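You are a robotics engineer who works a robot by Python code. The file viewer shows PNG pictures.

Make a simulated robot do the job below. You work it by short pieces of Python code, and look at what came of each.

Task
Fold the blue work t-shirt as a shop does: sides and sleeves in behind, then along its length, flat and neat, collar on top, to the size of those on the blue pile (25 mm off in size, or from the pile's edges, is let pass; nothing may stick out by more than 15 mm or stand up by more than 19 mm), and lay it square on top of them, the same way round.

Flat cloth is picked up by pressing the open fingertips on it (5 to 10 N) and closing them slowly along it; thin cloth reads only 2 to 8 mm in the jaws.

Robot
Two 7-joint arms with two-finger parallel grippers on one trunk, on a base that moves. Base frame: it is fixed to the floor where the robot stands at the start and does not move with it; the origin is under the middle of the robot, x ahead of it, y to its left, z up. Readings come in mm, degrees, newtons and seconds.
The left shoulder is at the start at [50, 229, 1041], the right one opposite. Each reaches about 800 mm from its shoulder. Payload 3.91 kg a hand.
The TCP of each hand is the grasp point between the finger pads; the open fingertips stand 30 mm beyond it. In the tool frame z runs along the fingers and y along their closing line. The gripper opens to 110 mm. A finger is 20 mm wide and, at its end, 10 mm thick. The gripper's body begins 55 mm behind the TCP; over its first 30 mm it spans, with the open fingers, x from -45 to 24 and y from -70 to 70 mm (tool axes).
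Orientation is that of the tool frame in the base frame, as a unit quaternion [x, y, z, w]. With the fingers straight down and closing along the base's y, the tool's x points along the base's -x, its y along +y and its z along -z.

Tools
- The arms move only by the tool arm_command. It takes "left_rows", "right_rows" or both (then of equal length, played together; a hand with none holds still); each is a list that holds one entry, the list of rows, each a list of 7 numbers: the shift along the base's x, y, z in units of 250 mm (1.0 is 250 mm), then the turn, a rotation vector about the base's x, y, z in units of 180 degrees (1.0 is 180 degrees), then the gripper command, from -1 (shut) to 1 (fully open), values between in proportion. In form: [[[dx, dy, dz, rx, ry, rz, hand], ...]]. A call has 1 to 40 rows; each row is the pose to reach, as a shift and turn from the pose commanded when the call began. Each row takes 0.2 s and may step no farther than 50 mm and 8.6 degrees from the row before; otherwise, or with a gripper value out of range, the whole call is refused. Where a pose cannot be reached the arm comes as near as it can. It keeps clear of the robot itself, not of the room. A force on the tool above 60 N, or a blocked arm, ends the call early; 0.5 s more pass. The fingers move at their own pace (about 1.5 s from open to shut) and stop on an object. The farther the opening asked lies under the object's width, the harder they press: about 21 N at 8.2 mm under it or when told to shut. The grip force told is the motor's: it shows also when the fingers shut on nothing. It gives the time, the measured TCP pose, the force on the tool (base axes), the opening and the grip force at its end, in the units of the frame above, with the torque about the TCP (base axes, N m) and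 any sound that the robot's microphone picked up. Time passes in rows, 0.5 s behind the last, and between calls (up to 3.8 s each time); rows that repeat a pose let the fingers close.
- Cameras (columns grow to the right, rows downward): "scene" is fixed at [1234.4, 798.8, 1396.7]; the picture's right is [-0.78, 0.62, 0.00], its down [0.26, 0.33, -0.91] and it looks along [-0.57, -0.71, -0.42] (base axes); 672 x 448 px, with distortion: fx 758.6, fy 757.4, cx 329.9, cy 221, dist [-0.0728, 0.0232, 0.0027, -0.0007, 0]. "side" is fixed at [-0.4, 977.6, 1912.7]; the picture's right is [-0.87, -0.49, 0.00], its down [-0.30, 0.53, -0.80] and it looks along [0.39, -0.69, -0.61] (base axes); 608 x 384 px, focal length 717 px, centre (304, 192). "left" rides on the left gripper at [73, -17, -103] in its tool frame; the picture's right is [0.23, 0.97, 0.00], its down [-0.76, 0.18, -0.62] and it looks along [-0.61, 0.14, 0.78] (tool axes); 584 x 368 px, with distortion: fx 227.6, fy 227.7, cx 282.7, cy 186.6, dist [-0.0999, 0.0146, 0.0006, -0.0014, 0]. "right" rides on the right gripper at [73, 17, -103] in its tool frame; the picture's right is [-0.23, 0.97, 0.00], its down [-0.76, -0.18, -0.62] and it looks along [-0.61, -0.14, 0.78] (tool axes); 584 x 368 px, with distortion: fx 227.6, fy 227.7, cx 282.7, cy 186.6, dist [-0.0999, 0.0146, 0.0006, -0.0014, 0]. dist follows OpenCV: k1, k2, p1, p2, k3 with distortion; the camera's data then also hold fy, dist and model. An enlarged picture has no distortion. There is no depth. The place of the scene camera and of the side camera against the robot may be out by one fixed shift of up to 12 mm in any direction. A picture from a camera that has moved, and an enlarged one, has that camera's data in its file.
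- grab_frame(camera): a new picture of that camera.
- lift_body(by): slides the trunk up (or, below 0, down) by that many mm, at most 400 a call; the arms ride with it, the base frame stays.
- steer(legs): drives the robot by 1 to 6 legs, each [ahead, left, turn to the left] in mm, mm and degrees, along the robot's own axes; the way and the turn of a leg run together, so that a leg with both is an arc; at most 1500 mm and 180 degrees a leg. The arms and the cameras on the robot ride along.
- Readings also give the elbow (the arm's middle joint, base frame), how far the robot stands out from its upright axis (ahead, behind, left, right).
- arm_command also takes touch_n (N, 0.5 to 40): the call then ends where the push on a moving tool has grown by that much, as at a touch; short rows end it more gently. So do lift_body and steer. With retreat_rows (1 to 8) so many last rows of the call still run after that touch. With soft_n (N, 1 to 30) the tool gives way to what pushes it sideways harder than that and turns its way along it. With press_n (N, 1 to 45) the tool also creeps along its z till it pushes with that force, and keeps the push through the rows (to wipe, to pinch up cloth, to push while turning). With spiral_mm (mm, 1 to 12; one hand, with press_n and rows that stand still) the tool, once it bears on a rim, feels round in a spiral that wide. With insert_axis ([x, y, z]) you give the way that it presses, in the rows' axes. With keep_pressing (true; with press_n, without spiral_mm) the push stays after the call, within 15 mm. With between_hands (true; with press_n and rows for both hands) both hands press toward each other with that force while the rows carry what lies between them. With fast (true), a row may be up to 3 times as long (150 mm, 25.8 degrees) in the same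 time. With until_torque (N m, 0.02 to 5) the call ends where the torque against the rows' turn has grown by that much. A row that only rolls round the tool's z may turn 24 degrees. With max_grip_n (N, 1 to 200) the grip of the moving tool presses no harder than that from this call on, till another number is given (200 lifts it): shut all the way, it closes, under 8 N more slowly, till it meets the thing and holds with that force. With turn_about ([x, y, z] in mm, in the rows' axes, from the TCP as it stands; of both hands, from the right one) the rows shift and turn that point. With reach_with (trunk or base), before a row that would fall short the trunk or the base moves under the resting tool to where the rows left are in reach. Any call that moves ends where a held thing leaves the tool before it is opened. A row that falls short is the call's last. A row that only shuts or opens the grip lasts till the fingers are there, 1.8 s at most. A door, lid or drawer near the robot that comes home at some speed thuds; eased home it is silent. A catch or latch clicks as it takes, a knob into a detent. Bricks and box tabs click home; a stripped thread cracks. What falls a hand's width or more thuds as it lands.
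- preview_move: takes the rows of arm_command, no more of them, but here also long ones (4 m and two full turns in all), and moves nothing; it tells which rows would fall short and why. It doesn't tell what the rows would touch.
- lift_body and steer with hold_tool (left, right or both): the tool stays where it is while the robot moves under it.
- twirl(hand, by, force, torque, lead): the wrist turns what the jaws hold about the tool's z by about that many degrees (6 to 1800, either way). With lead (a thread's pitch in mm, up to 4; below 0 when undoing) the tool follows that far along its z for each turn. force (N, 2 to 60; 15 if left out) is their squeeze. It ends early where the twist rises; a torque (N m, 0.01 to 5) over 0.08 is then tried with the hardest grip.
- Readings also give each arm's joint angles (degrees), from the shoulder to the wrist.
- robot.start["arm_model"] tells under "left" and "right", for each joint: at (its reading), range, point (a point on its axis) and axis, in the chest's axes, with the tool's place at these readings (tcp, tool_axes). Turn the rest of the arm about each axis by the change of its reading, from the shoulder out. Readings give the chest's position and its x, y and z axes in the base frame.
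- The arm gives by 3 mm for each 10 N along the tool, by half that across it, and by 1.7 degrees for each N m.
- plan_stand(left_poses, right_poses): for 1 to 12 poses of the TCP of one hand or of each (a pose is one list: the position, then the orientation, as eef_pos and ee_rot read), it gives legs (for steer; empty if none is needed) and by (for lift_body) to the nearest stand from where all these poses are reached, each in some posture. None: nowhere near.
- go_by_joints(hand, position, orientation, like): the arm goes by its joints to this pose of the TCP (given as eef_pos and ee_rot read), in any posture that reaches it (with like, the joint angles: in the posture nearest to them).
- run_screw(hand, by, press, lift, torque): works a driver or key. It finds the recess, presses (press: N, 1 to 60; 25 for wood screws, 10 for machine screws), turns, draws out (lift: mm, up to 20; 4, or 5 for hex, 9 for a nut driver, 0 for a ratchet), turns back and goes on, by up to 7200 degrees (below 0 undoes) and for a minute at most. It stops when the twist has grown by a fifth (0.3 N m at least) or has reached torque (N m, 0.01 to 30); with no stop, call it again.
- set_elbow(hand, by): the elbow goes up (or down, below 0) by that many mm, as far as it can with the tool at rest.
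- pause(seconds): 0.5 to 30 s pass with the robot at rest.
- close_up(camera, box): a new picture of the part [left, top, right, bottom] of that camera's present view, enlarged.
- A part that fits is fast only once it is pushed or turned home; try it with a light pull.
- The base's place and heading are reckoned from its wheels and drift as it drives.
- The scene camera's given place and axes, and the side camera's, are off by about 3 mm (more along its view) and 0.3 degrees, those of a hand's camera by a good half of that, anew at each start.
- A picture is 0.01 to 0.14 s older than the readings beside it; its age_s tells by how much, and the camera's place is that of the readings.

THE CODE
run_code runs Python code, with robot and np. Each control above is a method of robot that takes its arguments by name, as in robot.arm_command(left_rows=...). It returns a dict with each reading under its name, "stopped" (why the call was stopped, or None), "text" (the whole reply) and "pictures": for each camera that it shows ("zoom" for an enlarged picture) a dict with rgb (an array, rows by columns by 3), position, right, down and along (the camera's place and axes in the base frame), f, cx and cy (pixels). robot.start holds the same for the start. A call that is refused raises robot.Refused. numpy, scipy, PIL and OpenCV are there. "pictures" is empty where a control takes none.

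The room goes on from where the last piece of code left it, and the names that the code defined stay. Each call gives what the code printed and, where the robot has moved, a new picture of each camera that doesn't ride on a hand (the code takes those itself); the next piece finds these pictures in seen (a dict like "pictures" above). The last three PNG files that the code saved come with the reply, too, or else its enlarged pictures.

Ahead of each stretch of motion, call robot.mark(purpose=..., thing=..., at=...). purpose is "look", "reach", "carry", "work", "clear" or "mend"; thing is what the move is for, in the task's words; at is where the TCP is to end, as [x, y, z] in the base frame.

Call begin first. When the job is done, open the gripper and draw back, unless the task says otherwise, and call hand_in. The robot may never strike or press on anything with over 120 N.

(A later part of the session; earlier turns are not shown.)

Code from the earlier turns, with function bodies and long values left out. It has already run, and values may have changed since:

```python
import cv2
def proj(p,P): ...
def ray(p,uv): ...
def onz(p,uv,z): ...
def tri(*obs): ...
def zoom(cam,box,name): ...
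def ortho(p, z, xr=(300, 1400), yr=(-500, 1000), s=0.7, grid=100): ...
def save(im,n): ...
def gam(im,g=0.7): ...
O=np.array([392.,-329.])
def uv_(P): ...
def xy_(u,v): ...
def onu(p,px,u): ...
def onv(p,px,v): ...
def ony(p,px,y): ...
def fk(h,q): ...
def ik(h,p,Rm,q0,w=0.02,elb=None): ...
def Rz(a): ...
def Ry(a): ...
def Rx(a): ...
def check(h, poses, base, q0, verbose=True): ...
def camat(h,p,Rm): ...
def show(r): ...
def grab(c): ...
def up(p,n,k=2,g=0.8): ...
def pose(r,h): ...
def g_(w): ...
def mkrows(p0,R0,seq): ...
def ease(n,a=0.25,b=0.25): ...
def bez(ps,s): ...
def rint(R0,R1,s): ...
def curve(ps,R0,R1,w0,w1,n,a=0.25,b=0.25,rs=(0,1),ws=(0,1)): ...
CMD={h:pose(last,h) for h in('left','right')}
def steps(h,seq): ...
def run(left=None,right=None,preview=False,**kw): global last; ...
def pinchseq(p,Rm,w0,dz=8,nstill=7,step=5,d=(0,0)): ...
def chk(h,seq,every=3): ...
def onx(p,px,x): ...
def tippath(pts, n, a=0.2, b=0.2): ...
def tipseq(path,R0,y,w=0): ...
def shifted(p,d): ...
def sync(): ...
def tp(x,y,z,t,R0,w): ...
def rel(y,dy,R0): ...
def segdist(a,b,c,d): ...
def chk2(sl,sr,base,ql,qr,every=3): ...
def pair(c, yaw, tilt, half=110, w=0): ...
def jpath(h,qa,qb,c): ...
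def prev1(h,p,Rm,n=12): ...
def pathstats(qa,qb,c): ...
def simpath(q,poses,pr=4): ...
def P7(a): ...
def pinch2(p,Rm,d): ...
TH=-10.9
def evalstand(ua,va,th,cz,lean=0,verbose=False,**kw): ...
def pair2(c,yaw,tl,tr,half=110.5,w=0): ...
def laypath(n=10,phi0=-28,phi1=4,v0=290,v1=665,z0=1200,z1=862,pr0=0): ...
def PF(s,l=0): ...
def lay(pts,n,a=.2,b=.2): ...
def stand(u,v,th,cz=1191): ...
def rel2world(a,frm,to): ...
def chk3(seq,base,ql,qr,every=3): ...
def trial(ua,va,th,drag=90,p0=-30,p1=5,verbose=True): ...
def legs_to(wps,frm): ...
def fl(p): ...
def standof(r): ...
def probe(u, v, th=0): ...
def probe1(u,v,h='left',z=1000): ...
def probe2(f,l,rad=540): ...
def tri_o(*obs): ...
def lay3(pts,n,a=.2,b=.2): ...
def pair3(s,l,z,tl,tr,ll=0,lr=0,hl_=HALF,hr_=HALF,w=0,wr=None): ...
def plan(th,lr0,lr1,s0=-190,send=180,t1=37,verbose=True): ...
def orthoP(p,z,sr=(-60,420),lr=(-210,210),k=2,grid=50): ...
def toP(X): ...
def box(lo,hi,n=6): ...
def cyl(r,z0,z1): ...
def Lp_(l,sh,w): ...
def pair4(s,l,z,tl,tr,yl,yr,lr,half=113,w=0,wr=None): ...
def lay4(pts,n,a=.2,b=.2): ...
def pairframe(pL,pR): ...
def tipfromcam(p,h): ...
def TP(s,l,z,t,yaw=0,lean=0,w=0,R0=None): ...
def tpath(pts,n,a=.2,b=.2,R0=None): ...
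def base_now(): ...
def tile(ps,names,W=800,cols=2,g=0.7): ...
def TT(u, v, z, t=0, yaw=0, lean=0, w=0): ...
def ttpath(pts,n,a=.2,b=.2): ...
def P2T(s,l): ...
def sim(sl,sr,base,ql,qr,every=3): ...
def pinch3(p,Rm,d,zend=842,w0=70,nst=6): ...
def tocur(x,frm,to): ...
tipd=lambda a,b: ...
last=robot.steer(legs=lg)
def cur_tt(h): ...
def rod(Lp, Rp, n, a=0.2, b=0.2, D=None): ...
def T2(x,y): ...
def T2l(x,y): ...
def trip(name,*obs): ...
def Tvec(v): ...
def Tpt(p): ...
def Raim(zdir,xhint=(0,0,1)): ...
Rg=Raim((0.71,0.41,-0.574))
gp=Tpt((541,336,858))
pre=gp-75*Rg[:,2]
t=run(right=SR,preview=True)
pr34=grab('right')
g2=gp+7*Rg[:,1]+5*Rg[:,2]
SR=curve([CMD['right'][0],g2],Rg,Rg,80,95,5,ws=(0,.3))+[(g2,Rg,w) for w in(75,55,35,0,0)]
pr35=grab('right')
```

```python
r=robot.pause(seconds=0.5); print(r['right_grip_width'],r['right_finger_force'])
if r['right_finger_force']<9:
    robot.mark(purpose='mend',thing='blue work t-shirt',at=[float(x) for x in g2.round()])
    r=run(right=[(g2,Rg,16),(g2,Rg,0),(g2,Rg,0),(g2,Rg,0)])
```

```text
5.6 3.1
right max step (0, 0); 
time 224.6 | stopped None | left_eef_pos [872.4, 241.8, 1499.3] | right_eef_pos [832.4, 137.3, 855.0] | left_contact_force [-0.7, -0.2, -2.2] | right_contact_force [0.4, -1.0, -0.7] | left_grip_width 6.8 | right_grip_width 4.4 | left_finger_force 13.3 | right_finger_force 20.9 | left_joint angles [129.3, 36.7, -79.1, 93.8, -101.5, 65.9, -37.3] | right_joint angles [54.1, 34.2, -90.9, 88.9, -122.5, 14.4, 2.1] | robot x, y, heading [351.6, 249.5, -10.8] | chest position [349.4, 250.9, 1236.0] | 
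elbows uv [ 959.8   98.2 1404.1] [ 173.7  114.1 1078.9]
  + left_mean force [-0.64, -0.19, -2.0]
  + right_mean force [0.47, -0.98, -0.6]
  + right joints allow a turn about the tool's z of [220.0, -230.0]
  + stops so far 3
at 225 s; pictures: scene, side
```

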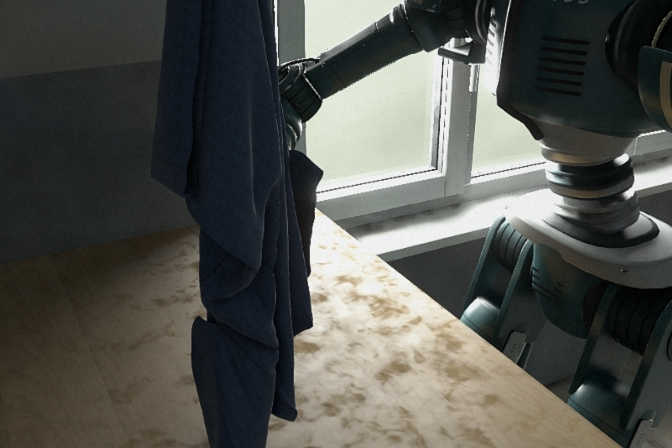

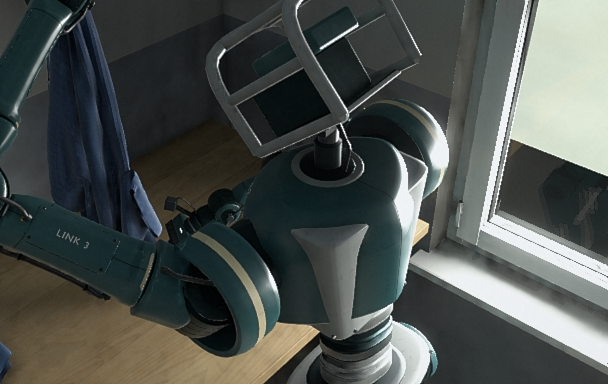

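```python
cl=cur_tt('left'); cr=cur_tt('right'); print(np.round(cl),np.round(cr))
Lp=[cl,(715,330,1440,55,0,-15,0),(780,240,1370,35,0,-5,0),(797,180,1325,25,0,0,0)]
Rp=[cr,(400,300,900,28,150,32,0),(225,240,1080,25,172,8,0),(173,180,1280,27,180,-8,0)]
print([np.linalg.norm(np.array(a[:3])-b[:3]).round() for a,b in zip(Lp,Rp)])
SL,SR=rod(Lp,Rp,20)
ql,qr,w=sim(SL,SR,base_now(),last['left_joint angles'],last['right_joint angles'],4)
t=run(SL,SR,preview=True)
if 'every row is in reach' in t:
    robot.mark(purpose='mend',thing='blue work t-shirt',at=[float(x) for x in SR[-1][0].round()])
    r=run(SL,SR)
    pl36=grab('left'); pr36=grab('right'); sc36=grab('scene'); z36=zoom('side',[10,40,330,330],'z2.png')
    save(tile([pl36,pr36],['left','right'],W=900),'o1.png')
    save(gam(cv2.resize(sc36['rgb'],None,fx=2,fy=2,interpolation=cv2.INTER_CUBIC),0.5),'o2.png')
    save(gam(cv2.resize(z36['rgb'],None,fx=2,fy=2,interpolation=cv2.INTER_CUBIC),0.6),'o3.png')
```

```text
[ 640.  390. 1490.   70.    0.  -22.    0.] [562. 356. 838.  36. 135.  45.   0.]
[np.float64(658.0), np.float64(626.0), np.float64(626.0), np.float64(626.0)]
 3 L [ 688.  338. 1483.] [131.  42. -79.  97. -95.  73. -37.] e0 el [ 981.   80. 1400.] | R [465. 317. 877.] [  58.   48.  -93.  102. -122.   20.   -0.] e0 el [ 114.   86. 1119.] gap 598
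 7 L [ 742.  286. 1443.] [134.  49. -79. 104. -85.  88. -36.] e0 el [1012.   51. 1391.] | R [335. 272. 957.] [  71.   74.  -95.  122. -110.   36.  -19.] e0 el [  41.    0. 1200.] gap 596
11 L [ 778.  232. 1401.] [137.  54. -79. 109. -75. 100. -32.] e0 el [1030.   31. 1382.] | R [ 233.  235. 1082.] [ 86.  91. -83. 131. -95.  66. -42.] e0 el [  22.  -88. 1238.] gap 580
15 L [ 795.  187. 1367.] [138.  57. -80. 116. -67. 107. -27.] e0 el [1041.   18. 1375.] | R [ 186.  191. 1225.] [102.  91. -65. 129. -84. 100. -49.] e0 el [  22.  -89. 1247.] gap 560
19 L [ 797.  167. 1352.] [139.  59. -80. 119. -64. 109. -24.] e0 el [1045.   13. 1372.] | R [ 177.  167. 1306.] [145.  83. -92. 123. -79. 114. -50.] e0 el [  27.  -67. 1282.] gap 549
left max step (np.float64(22.9), np.float64(3.9)); right max step (np.float64(42.9), np.float64(5.5)); every row is in reach
left max step (np.float64(22.9), np.float64(3.9)); right max step (np.float64(42.9), np.float64(5.5)); 
time 229.9 | stopped None | left_eef_pos [707.2, 422.5, 1352.2] | right_eef_pos [588.7, -185.8, 1306.8] | left_contact_force [-0.6, -0.6, -0.9] | right_contact_force [-0.3, 0.3, -1.2] | left_grip_width 6.4 | right_grip_width 4.4 | left_finger_force 12.7 | right_finger_force 20.4 | left_joint angles [138.8, 59.1, -80.4, 119.1, -63.7, 109.2, -24.5] | right_joint angles [136.3, 82.9, -83.5, 122.9, -79.6, 115.2, -49.5] | robot x, y, heading [351.6, 249.5, -10.8] | chest position [349.3, 250.9, 1236.2] | 
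elbows uv [1046.2   13.5 1371. ] [  27.3  -64.2 1279.9]
  + left joints allow a turn about the tool's z of [150.0, -200.0]
  + right joints allow a turn about the tool's z of [220.0, -120.0]
  + stops so far 3
at 230 s; pictures: scene, side, o1.png, o2.png, o3.png
```

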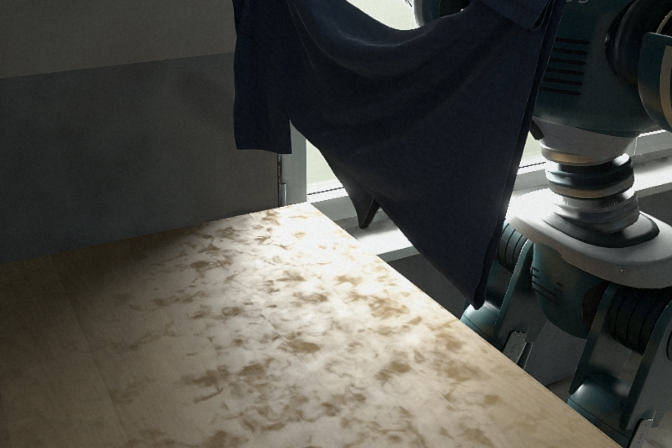

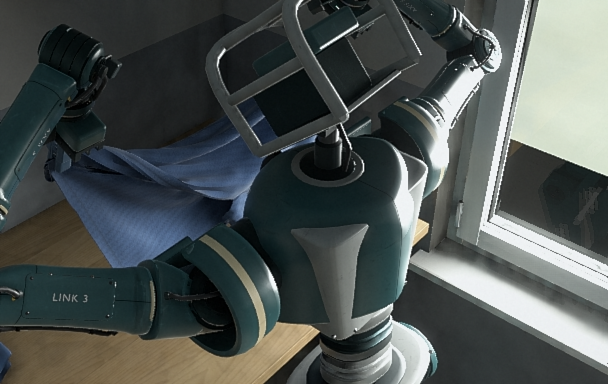

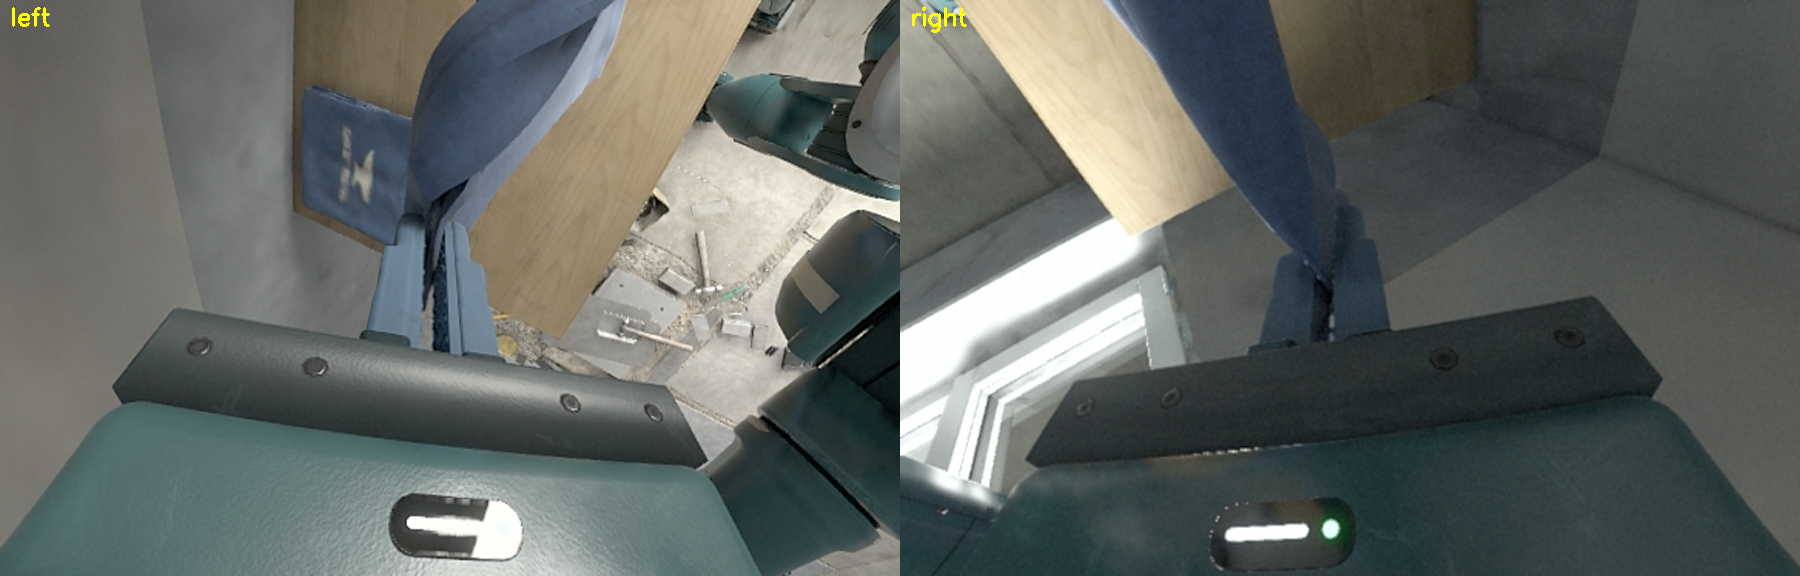

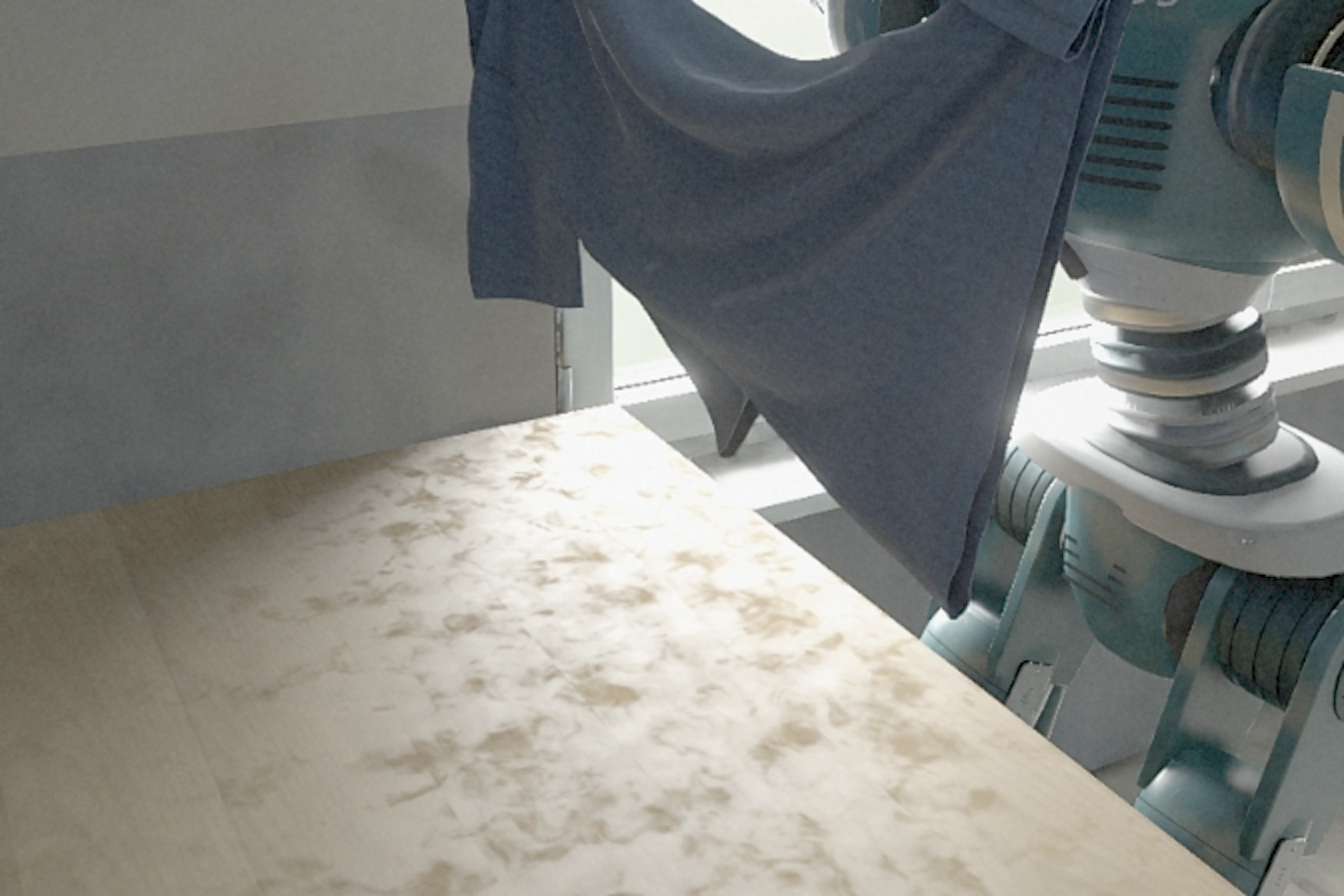

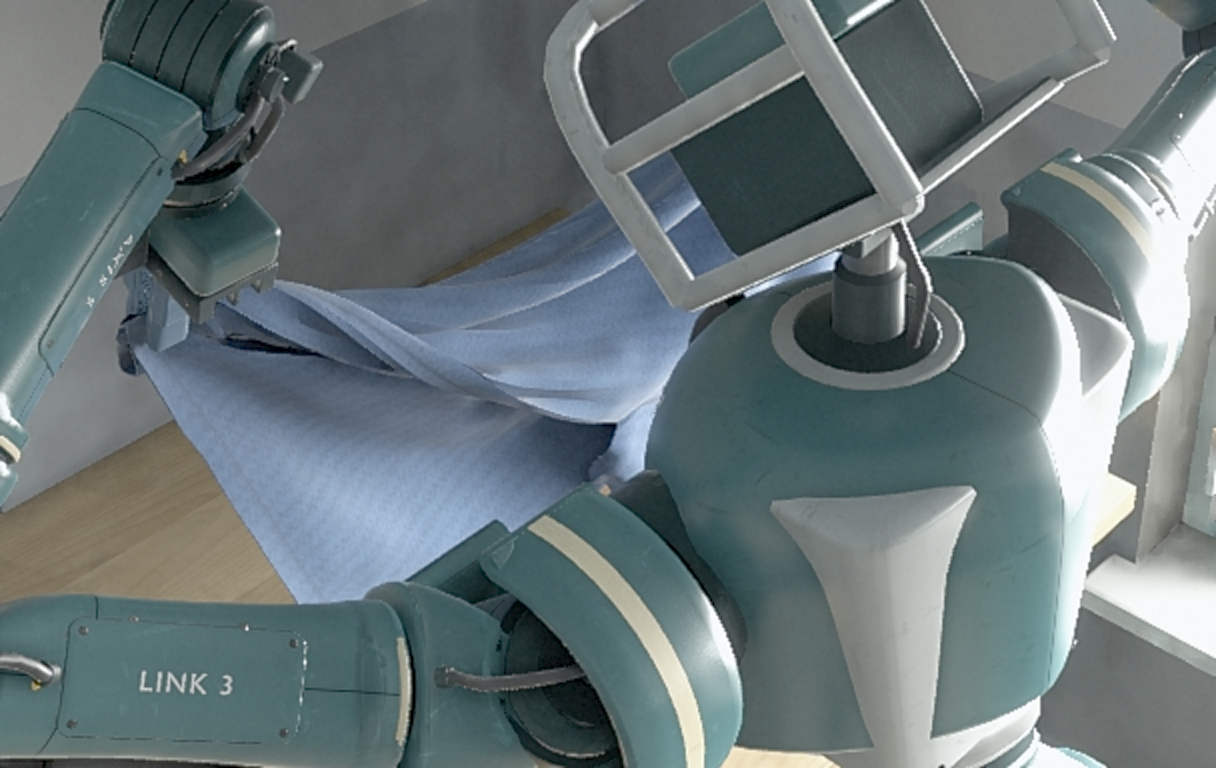

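```python
def onvp(p,uv,v):
    d=ray(p,np.array(uv,float)); n=Tvec((0,1,0)); t=(Tpt((0,v,0))-p['position'])@n/(d@n); return p['position']+t*d
for nm,uv in(('sag',(810,60)),('hemL',(955,615)),('cuffL a',(472,297)),('cuffL b',(582,306)),('armpit',(580,240)),('cuffR',(728,457))):
    print(nm,uv_(onvp(sc36,np.array(uv)/2,185)).round(),uv_(onvp(sc36,np.array(uv)/2,150)).round())
cl=cur_tt('left'); cr=cur_tt('right')
Lp=[cl,(803,195,1250,22,7,0,0),(800,235,1160,20,7,0,0),(790,400,985,27,7,0,0),(780,560,850,36,7,0,0),(779,575,838,37,7,0,0)]
Rp=[cr,(135,135,1235,24,187,-8,0),(125,150,1158,20,187,-6,0),(115,315,985,22,187,-6,0),(105,475,835,28,187,-8,0),(104,490,818,28,187,-8,0)]
print([np.linalg.norm(np.array(a[:3])-b[:3]).round() for a,b in zip(Lp,Rp)])
SL,SR=rod(Lp,Rp,26,.12,.2)
ql,qr,w=sim(SL,SR,base_now(),last['left_joint angles'],last['right_joint angles'],4)
t=run(SL,SR,preview=True)
```

```text
sag [ 612.  185. 1254.] [ 558.  150. 1243.]
hemL [ 762.  185. 1007.] [721. 150. 975.]
cuffL a [ 99. 185. 969.] [  3. 150. 934.]
cuffL b [ 326.  185. 1032.] [ 249.  150. 1002.]
armpit [ 325.  185. 1081.] [ 248.  150. 1055.]
cuffR [537. 185. 999.] [478. 150. 967.]
[np.float64(626.0), np.float64(671.0), np.float64(680.0), np.float64(680.0), np.float64(680.0), np.float64(681.0)]
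 3 L [ 802.  183. 1281.] [132.  64. -86. 127. -69. 102. -17.] e0 el [1061.   11. 1340.] | R [ 140.  123. 1264.] [ 81. 103. -34. 129. -76. 108. -67.] e0 el [  28. -155. 1261.] gap 547
 7 L [ 799.  234. 1173.] [118.  65. -96. 130. -86.  89. -18.] e0 el [1062.   32. 1305.] | R [ 128.  145. 1172.] [ 77. 110. -53. 132. -84.  89. -71.] e0 el [  35. -186. 1269.] gap 551
11 L [ 794.  313. 1082.] [ 105.   58. -104.  120. -104.   74.  -19.] e0 el [1044.   73. 1279.] | R [ 123.  223. 1084.] [  68.   98.  -65.  124. -101.   76.  -67.] e0 el [  23. -120. 1253.] gap 573
15 L [789. 400. 999.] [  94.   48. -108.  101. -116.   60.  -20.] e0 el [1008.  120. 1245.] | R [117. 317. 999.] [  62.   80.  -70.  105. -113.   67.  -67.] e0 el [  31.  -33. 1208.] gap 619
19 L [784. 487. 922.] [  83.   34. -108.   74. -119.   45.  -25.] e0 el [ 949.  162. 1198.] | R [112. 405. 917.] [  59.   63.  -73.   81. -121.   55.  -70.] e0 el [  66.   38. 1159.] gap 650
23 L [780. 550. 868.] [  74.   20. -106.   44. -113.   34.  -39.] e0 el [ 878.  183. 1149.] | R [109. 468. 853.] [  58.   46.  -74.   53. -119.   45.  -80.] e0 el [ 123.   97. 1120.] gap 621
25 L [779. 557. 862.] [  73.   17. -105.   39. -110.   32.  -42.] e0 el [ 865.  184. 1141.] | R [108. 476. 844.] [  58.   43.  -74.   48. -117.   44.  -83.] e0 el [ 135.  106. 1115.] gap 612
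left max step (np.float64(30.7), np.float64(2.9)); right max step (np.float64(32.9), np.float64(3.0)); right hand would fall short: row 3, 4, 5, 6 (row 3: joint 1, 6 at its end (1 is at the shoulder); short by 22.0 mm and 3.0 degrees; another posture of the arm reaches the last pose; with reach_with the robot looks for a place from which the rows are in reach)
at 230 s; pictures: scene, side
```

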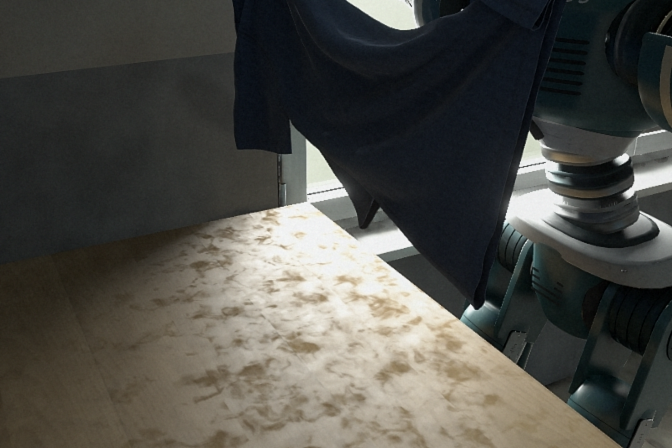

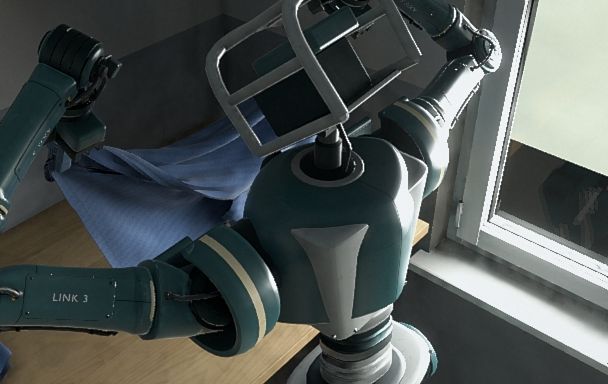

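```python
for (v1,t1,v2,t2,ln) in[(172,30,165,28,-12),(178,30,175,28,-12),(185,30,185,28,-10)]:
    Lp=[cl,(806,215,1250,22,5,0,0),(802,v2+75,1160,22,7,0,0),(796,v2+245,985,28,7,0,0),(790,v2+395,850,39,7,0,0),(789,v2+408,838,40,7,0,0)]
    Rp=[cr,(148,v1,1235,t1,184,ln,0),(138,v2,1158,t2,187,ln,0),(132,v2+165,985,24,187,-8,0),(126,v2+315,835,28,187,-8,0),(125,v2+328,818,28,187,-8,0)]
    print([np.linalg.norm(np.array(a[:3])-b[:3]).round() for a,b in zip(Lp,Rp)])
    SL,SR=rod(Lp,Rp,25,.12,.2)
    t=run(SL,SR,preview=True)
    if 'every row is in reach' in t: break
```

```text
[np.float64(626.0), np.float64(660.0), np.float64(668.0), np.float64(669.0), np.float64(669.0), np.float64(669.0)]
left max step (np.float64(32.6), np.float64(2.1)); right max step (np.float64(35.3), np.float64(2.2)); every row is in reach
at 230 s; pictures: scene, side
```

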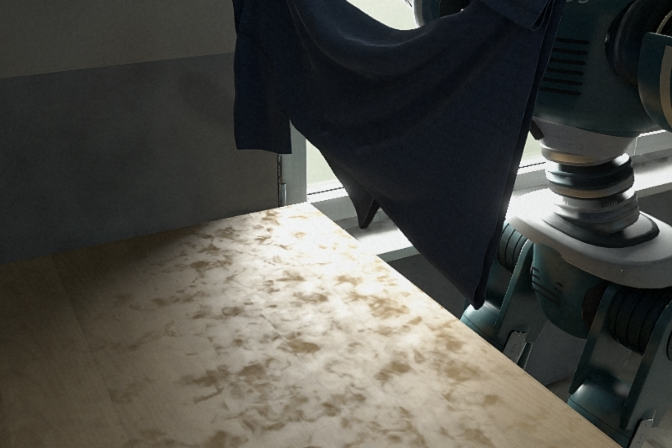

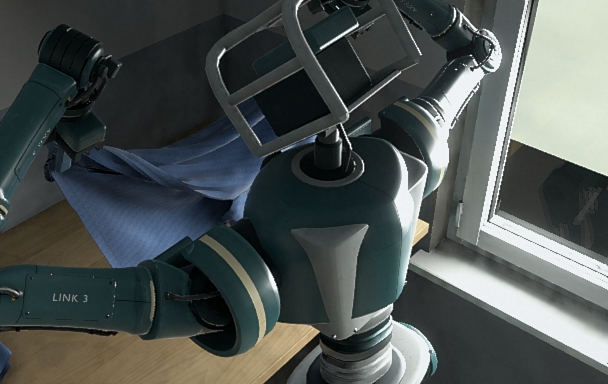

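```python
robot.mark(purpose='mend',thing='blue work t-shirt',at=[float(x) for x in SR[-1][0].round()])
r=run(SL,SR)
sc37=grab('scene'); sd37=grab('side'); pr37=grab('right'); pl37=grab('left')
def orthoT(p,z,vr=(-60,780),ur=(-60,960),k=1.2,grid=50):
    q=dict(p); R=Rz(-TH); q['position']=R@(p['position']-np.r_[O,0])
    for a in('right','down','along'): q[a]=R@p[a]
    return ortho(q,z,xr=vr,yr=ur,s=k,grid=grid)
save(gam(orthoT(sc37,800),0.6),'o1.png'); save(gam(orthoT(sd37,800),0.7),'o2.png'); save(tile([pl37,pr37],['left','right'],W=900),'o3.png')
```

```text
left max step (np.float64(32.6), np.float64(2.1)); right max step (np.float64(35.3), np.float64(2.2)); 
time 236.6 | stopped None | left_eef_pos [1084.4, 341.4, 861.2] | right_eef_pos [885.9, -292.2, 845.0] | left_contact_force [-0.8, -0.8, -1.0] | right_contact_force [-0.4, 0.2, -0.7] | left_grip_width 6.2 | right_grip_width 4.4 | left_finger_force 12.2 | right_finger_force 21.1 | left_joint angles [72.7, 21.3, -106.2, 44.9, -119.3, 29.5, -33.6] | right_joint angles [77.3, 40.5, -117.7, 50.5, -95.7, 31.6, -70.9] | robot x, y, heading [351.6, 249.5, -10.8] | chest position [349.2, 250.9, 1235.9] | 
elbows uv [ 884.   180.2 1141.9] [ 143.4  136.2 1173. ]
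  + left joints allow a turn about the tool's z of [150.0, -240.0]
  + right joints allow a turn about the tool's z of [240.0, -100.0]
  + stops so far 3
at 237 s; pictures: scene, side, o1.png, o2.png, o3.png
```

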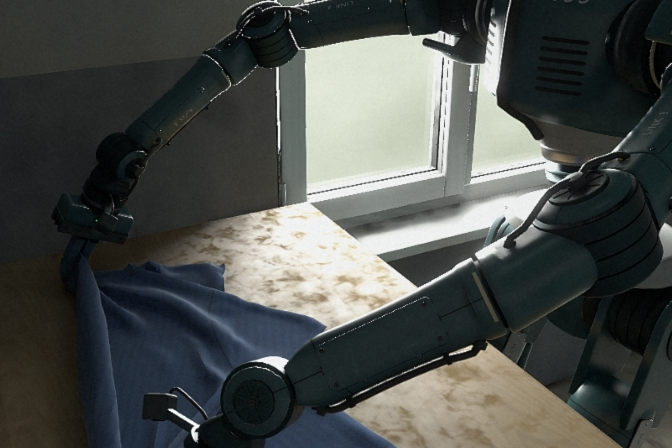

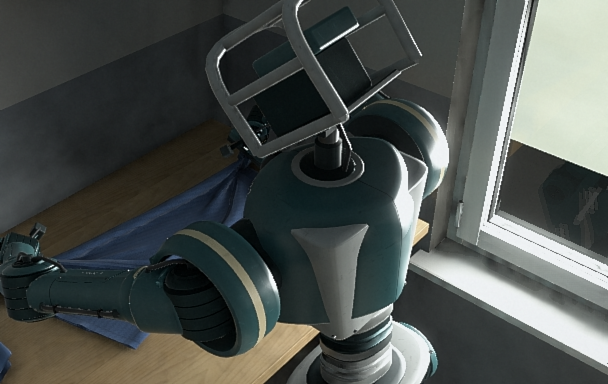

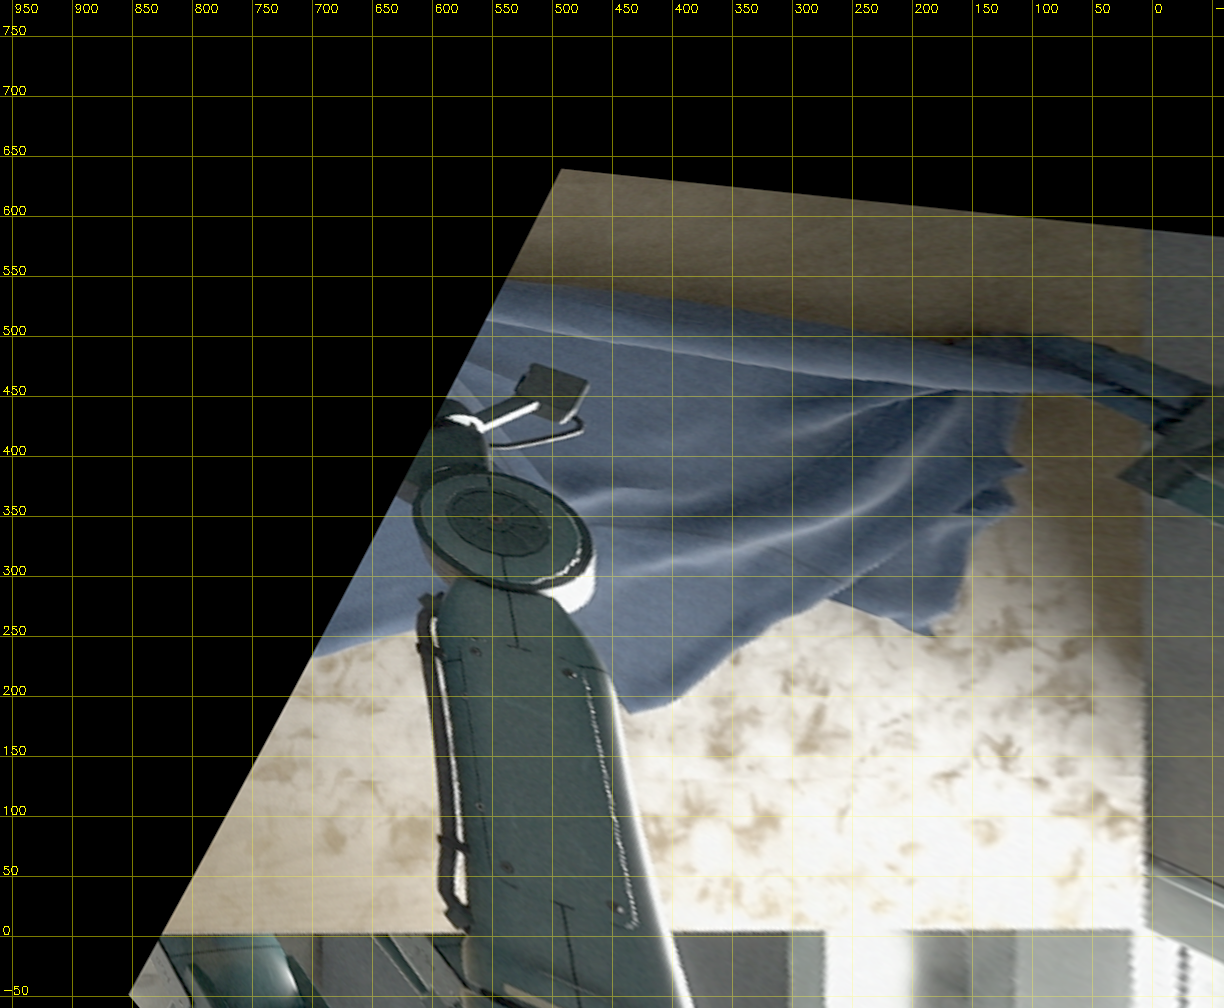

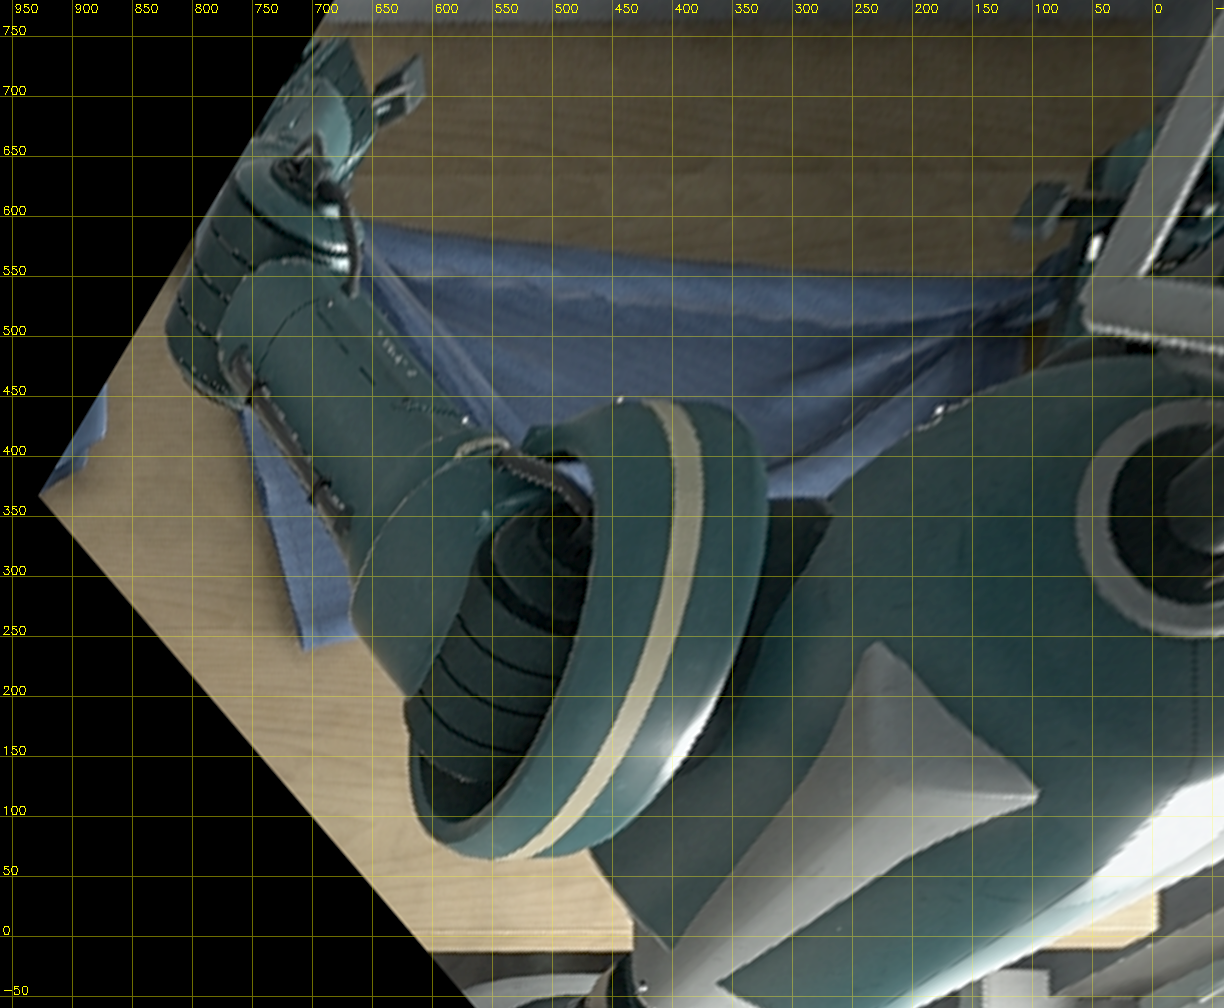

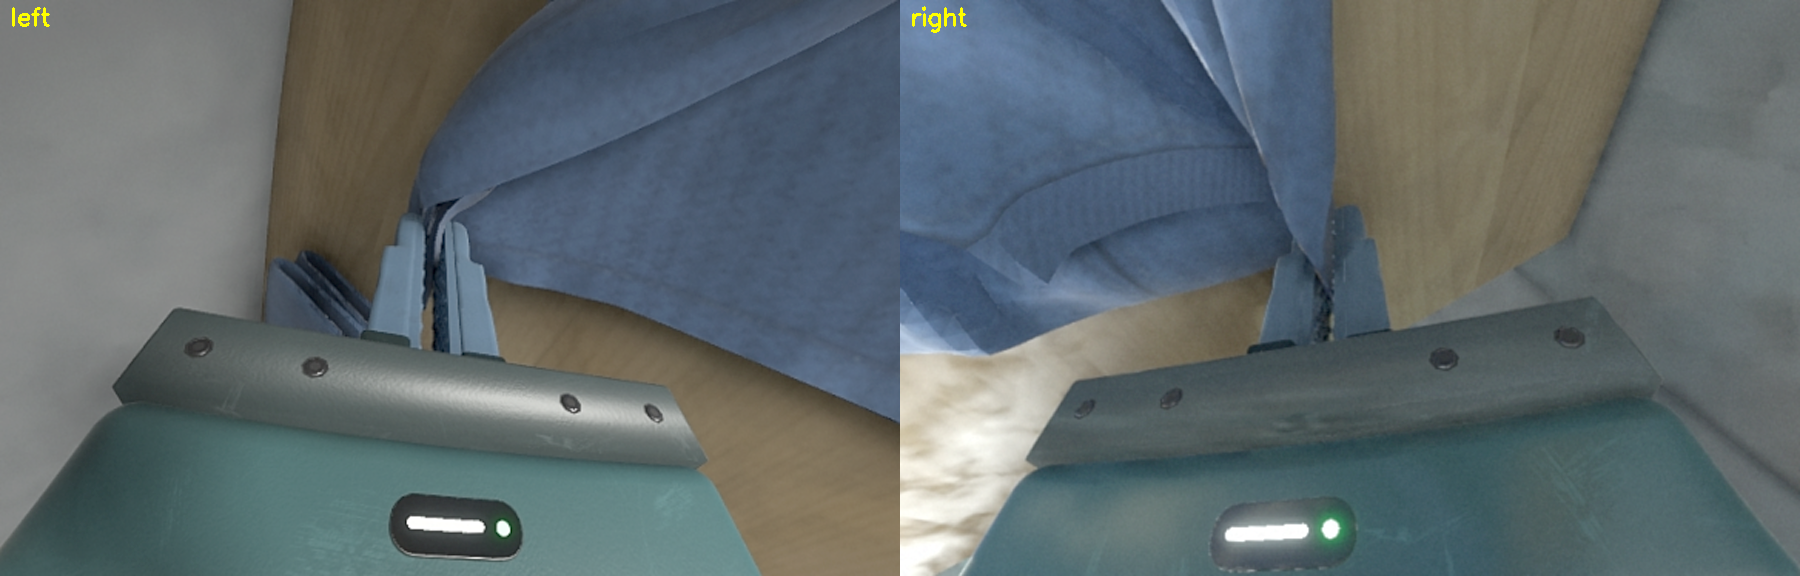

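```python
cr=cur_tt('right'); print(np.round(cr))
SR=[TT(cr[0],cr[1]+1,cr[2]+3,*cr[3:6],22),TT(cr[0]-6,cr[1]+2,cr[2]+8,*cr[3:6],40)]
SR+=ttpath([(cr[0]-6,cr[1]+2,cr[2]+8,*cr[3:6],44),(cr[0]-22,cr[1]-10,880,25,186,-6,55),(220,370,935,14,184,-3,62),(380,250,905,3,181,0,62),(426,220,842,0,180,0,62)],16,.15,.25)
sim(None,SR,base_now(),last['left_joint angles'],last['right_joint angles'],6)
t=run(right=SR,preview=True)
if 'every row is in reach' in t:
    robot.mark(purpose='mend',thing='blue work t-shirt',at=[float(x) for x in SR[-1][0].round()])
    r=run(right=SR)
    pr38=grab('right'); sc38=grab('scene'); up(pr38,'r.png')
    save(gam(orthoT(pr38,800,vr=(120,400),ur=(250,580),k=3,grid=20),0.7),'o1.png')
    z38=zoom('scene',[30,220,260,380],'z1.png'); save(gam(cv2.resize(z38['rgb'],None,fx=2,fy=2,interpolation=cv2.INTER_CUBIC),0.5),'o2.png')
```

```text
[125. 493. 818.  28. 187.  -8.   0.]
 5 L [792. 553. 862.] [  73.   21. -106.   45. -119.   30.  -34.] e0 el [ 886.  179. 1143.] | R [126. 444. 935.] [  91.   53. -116.   68.  -93.   47.  -74.] e0 el [  97.  102. 1229.] gap 627
11 L [792. 553. 862.] [  73.   21. -106.   45. -119.   30.  -34.] e0 el [ 886.  179. 1143.] | R [323. 287. 953.] [  98.   52. -118.  111. -100.   65.  -31.] e0 el [  99.  103. 1256.] gap 491
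17 L [792. 553. 862.] [  73.   21. -106.   45. -119.   30.  -34.] e0 el [ 886.  179. 1143.] | R [426. 220. 872.] [  86.   35. -119.  111. -106.   62.   -9.] e0 el [ 169.  162. 1207.] gap 416
right max step (np.float64(47.7), np.float64(2.8)); every row is in reach
right max step (np.float64(47.7), np.float64(2.8)); 
time 241.1 | stopped None | left_eef_pos [1084.5, 341.4, 861.5] | right_eef_pos [687.9, 48.0, 872.0] | left_contact_force [-0.6, -0.5, -0.9] | right_contact_force [-0.1, -1.0, -0.3] | left_grip_width 6.2 | right_grip_width 60.5 | left_finger_force 12.3 | right_finger_force 0.1 | left_joint angles [73.0, 20.8, -108.0, 44.3, -118.2, 28.6, -33.2] | right_joint angles [85.9, 34.5, -120.0, 111.0, -106.1, 61.4, -8.8] | robot x, y, heading [351.6, 249.5, -10.8] | chest position [349.3, 250.7, 1239.0] | 
elbows uv [ 881.8  180.5 1145.8] [ 170.6  161.8 1210. ]
  + right joints allow a turn about the tool's z of [190.0, -160.0]
  + stops so far 3
at 241 s; pictures: scene, side, o1.png, z1.png, o2.png
```

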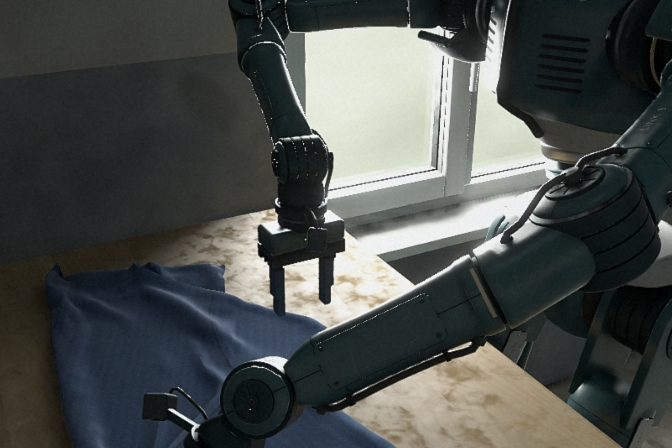

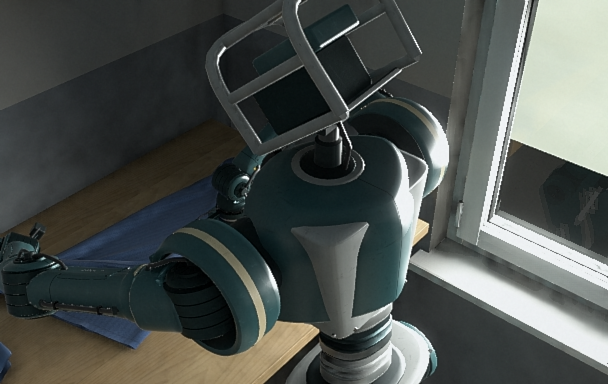

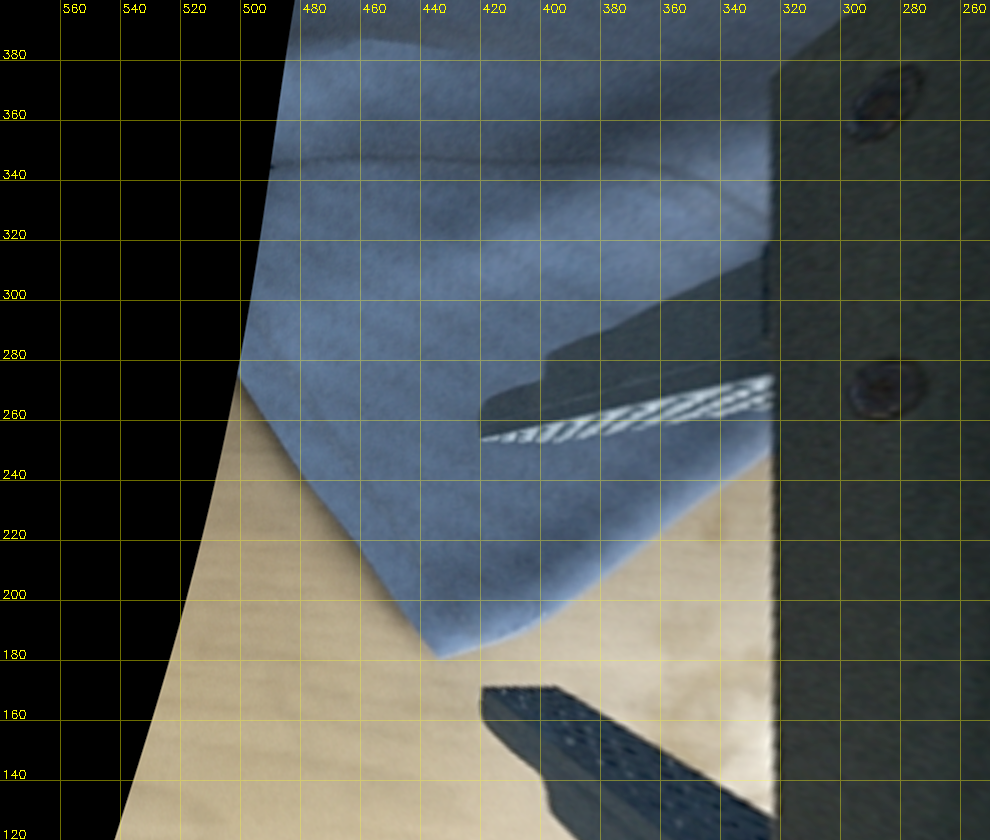

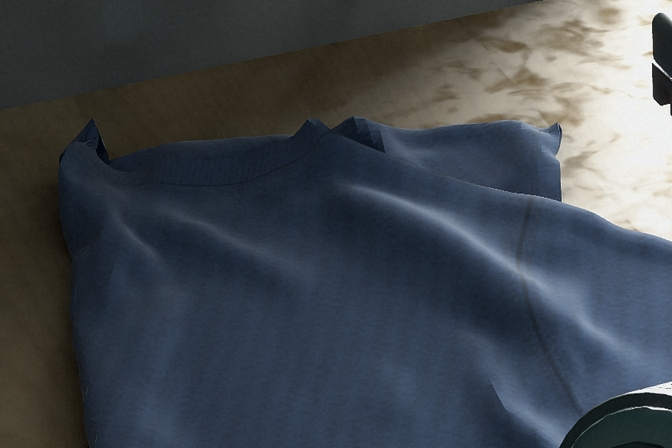

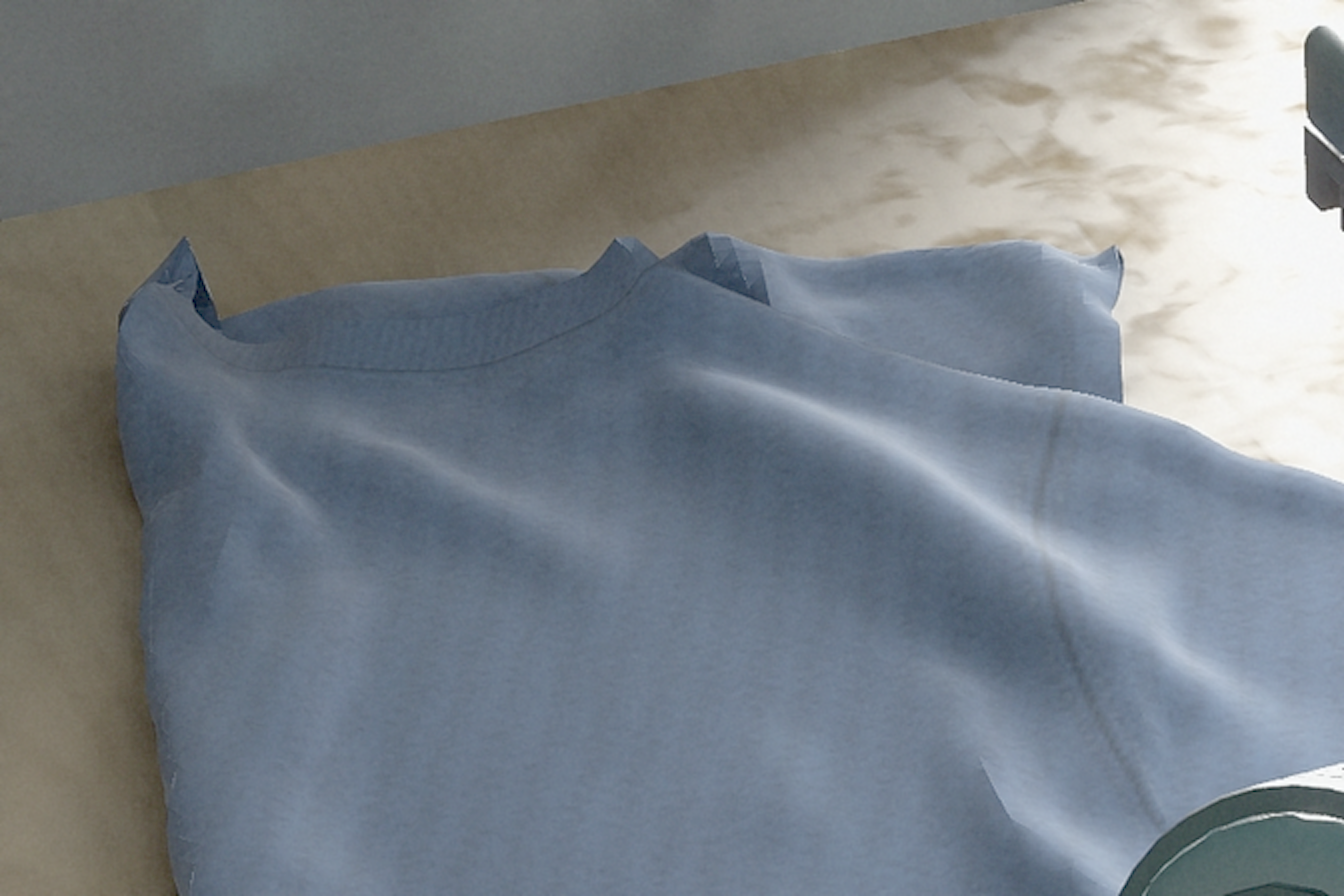

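```python
tg=xy_(354,250); d=tg-CMD['right'][0][:2]
p0,Rm=CMD['right']
pre=[(np.r_[p0[:2]+d*f,z],Rm,63) for f,z in((.25,870),(.65,866),(.92,858))]
robot.mark(purpose='reach',thing='blue work t-shirt',at=[*map(float,tg.round()),830.])
r=run(right=pre+pinch3(pre[-1][0],Rm,d*.08,843,63,5),press_n=8)
pr39=grab('right'); up(pr39,'r.png')
```

```text
right max step (np.float64(31.5), 0); 
time 250.6 | stopped None | left_eef_pos [1084.2, 341.7, 861.6] | right_eef_pos [705.6, -28.1, 830.4] | left_contact_force [-0.8, -0.9, -0.7] | right_contact_force [1.4, 0.1, 5.8] | left_grip_width 6.2 | right_grip_width 3.6 | left_finger_force 11.9 | right_finger_force 8.8 | left_joint angles [73.0, 20.8, -108.0, 44.3, -118.2, 28.6, -33.2] | right_joint angles [82.0, 41.8, -121.8, 102.0, -106.5, 55.4, -23.0] | robot x, y, heading [351.6, 249.5, -10.8] | chest position [348.9, 251.1, 1239.0] | 
elbows uv [ 881.8  180.5 1145.8] [ 138.3  136.2 1194. ]
  + left_mean force [-0.87, -0.69, -0.72]
  + right_mean force [0.9, -0.58, 8.11]
  + right joints allow a turn about the tool's z of [200.0, -150.0]
  + stops so far 3
at 251 s; pictures: scene, side, r.png
```

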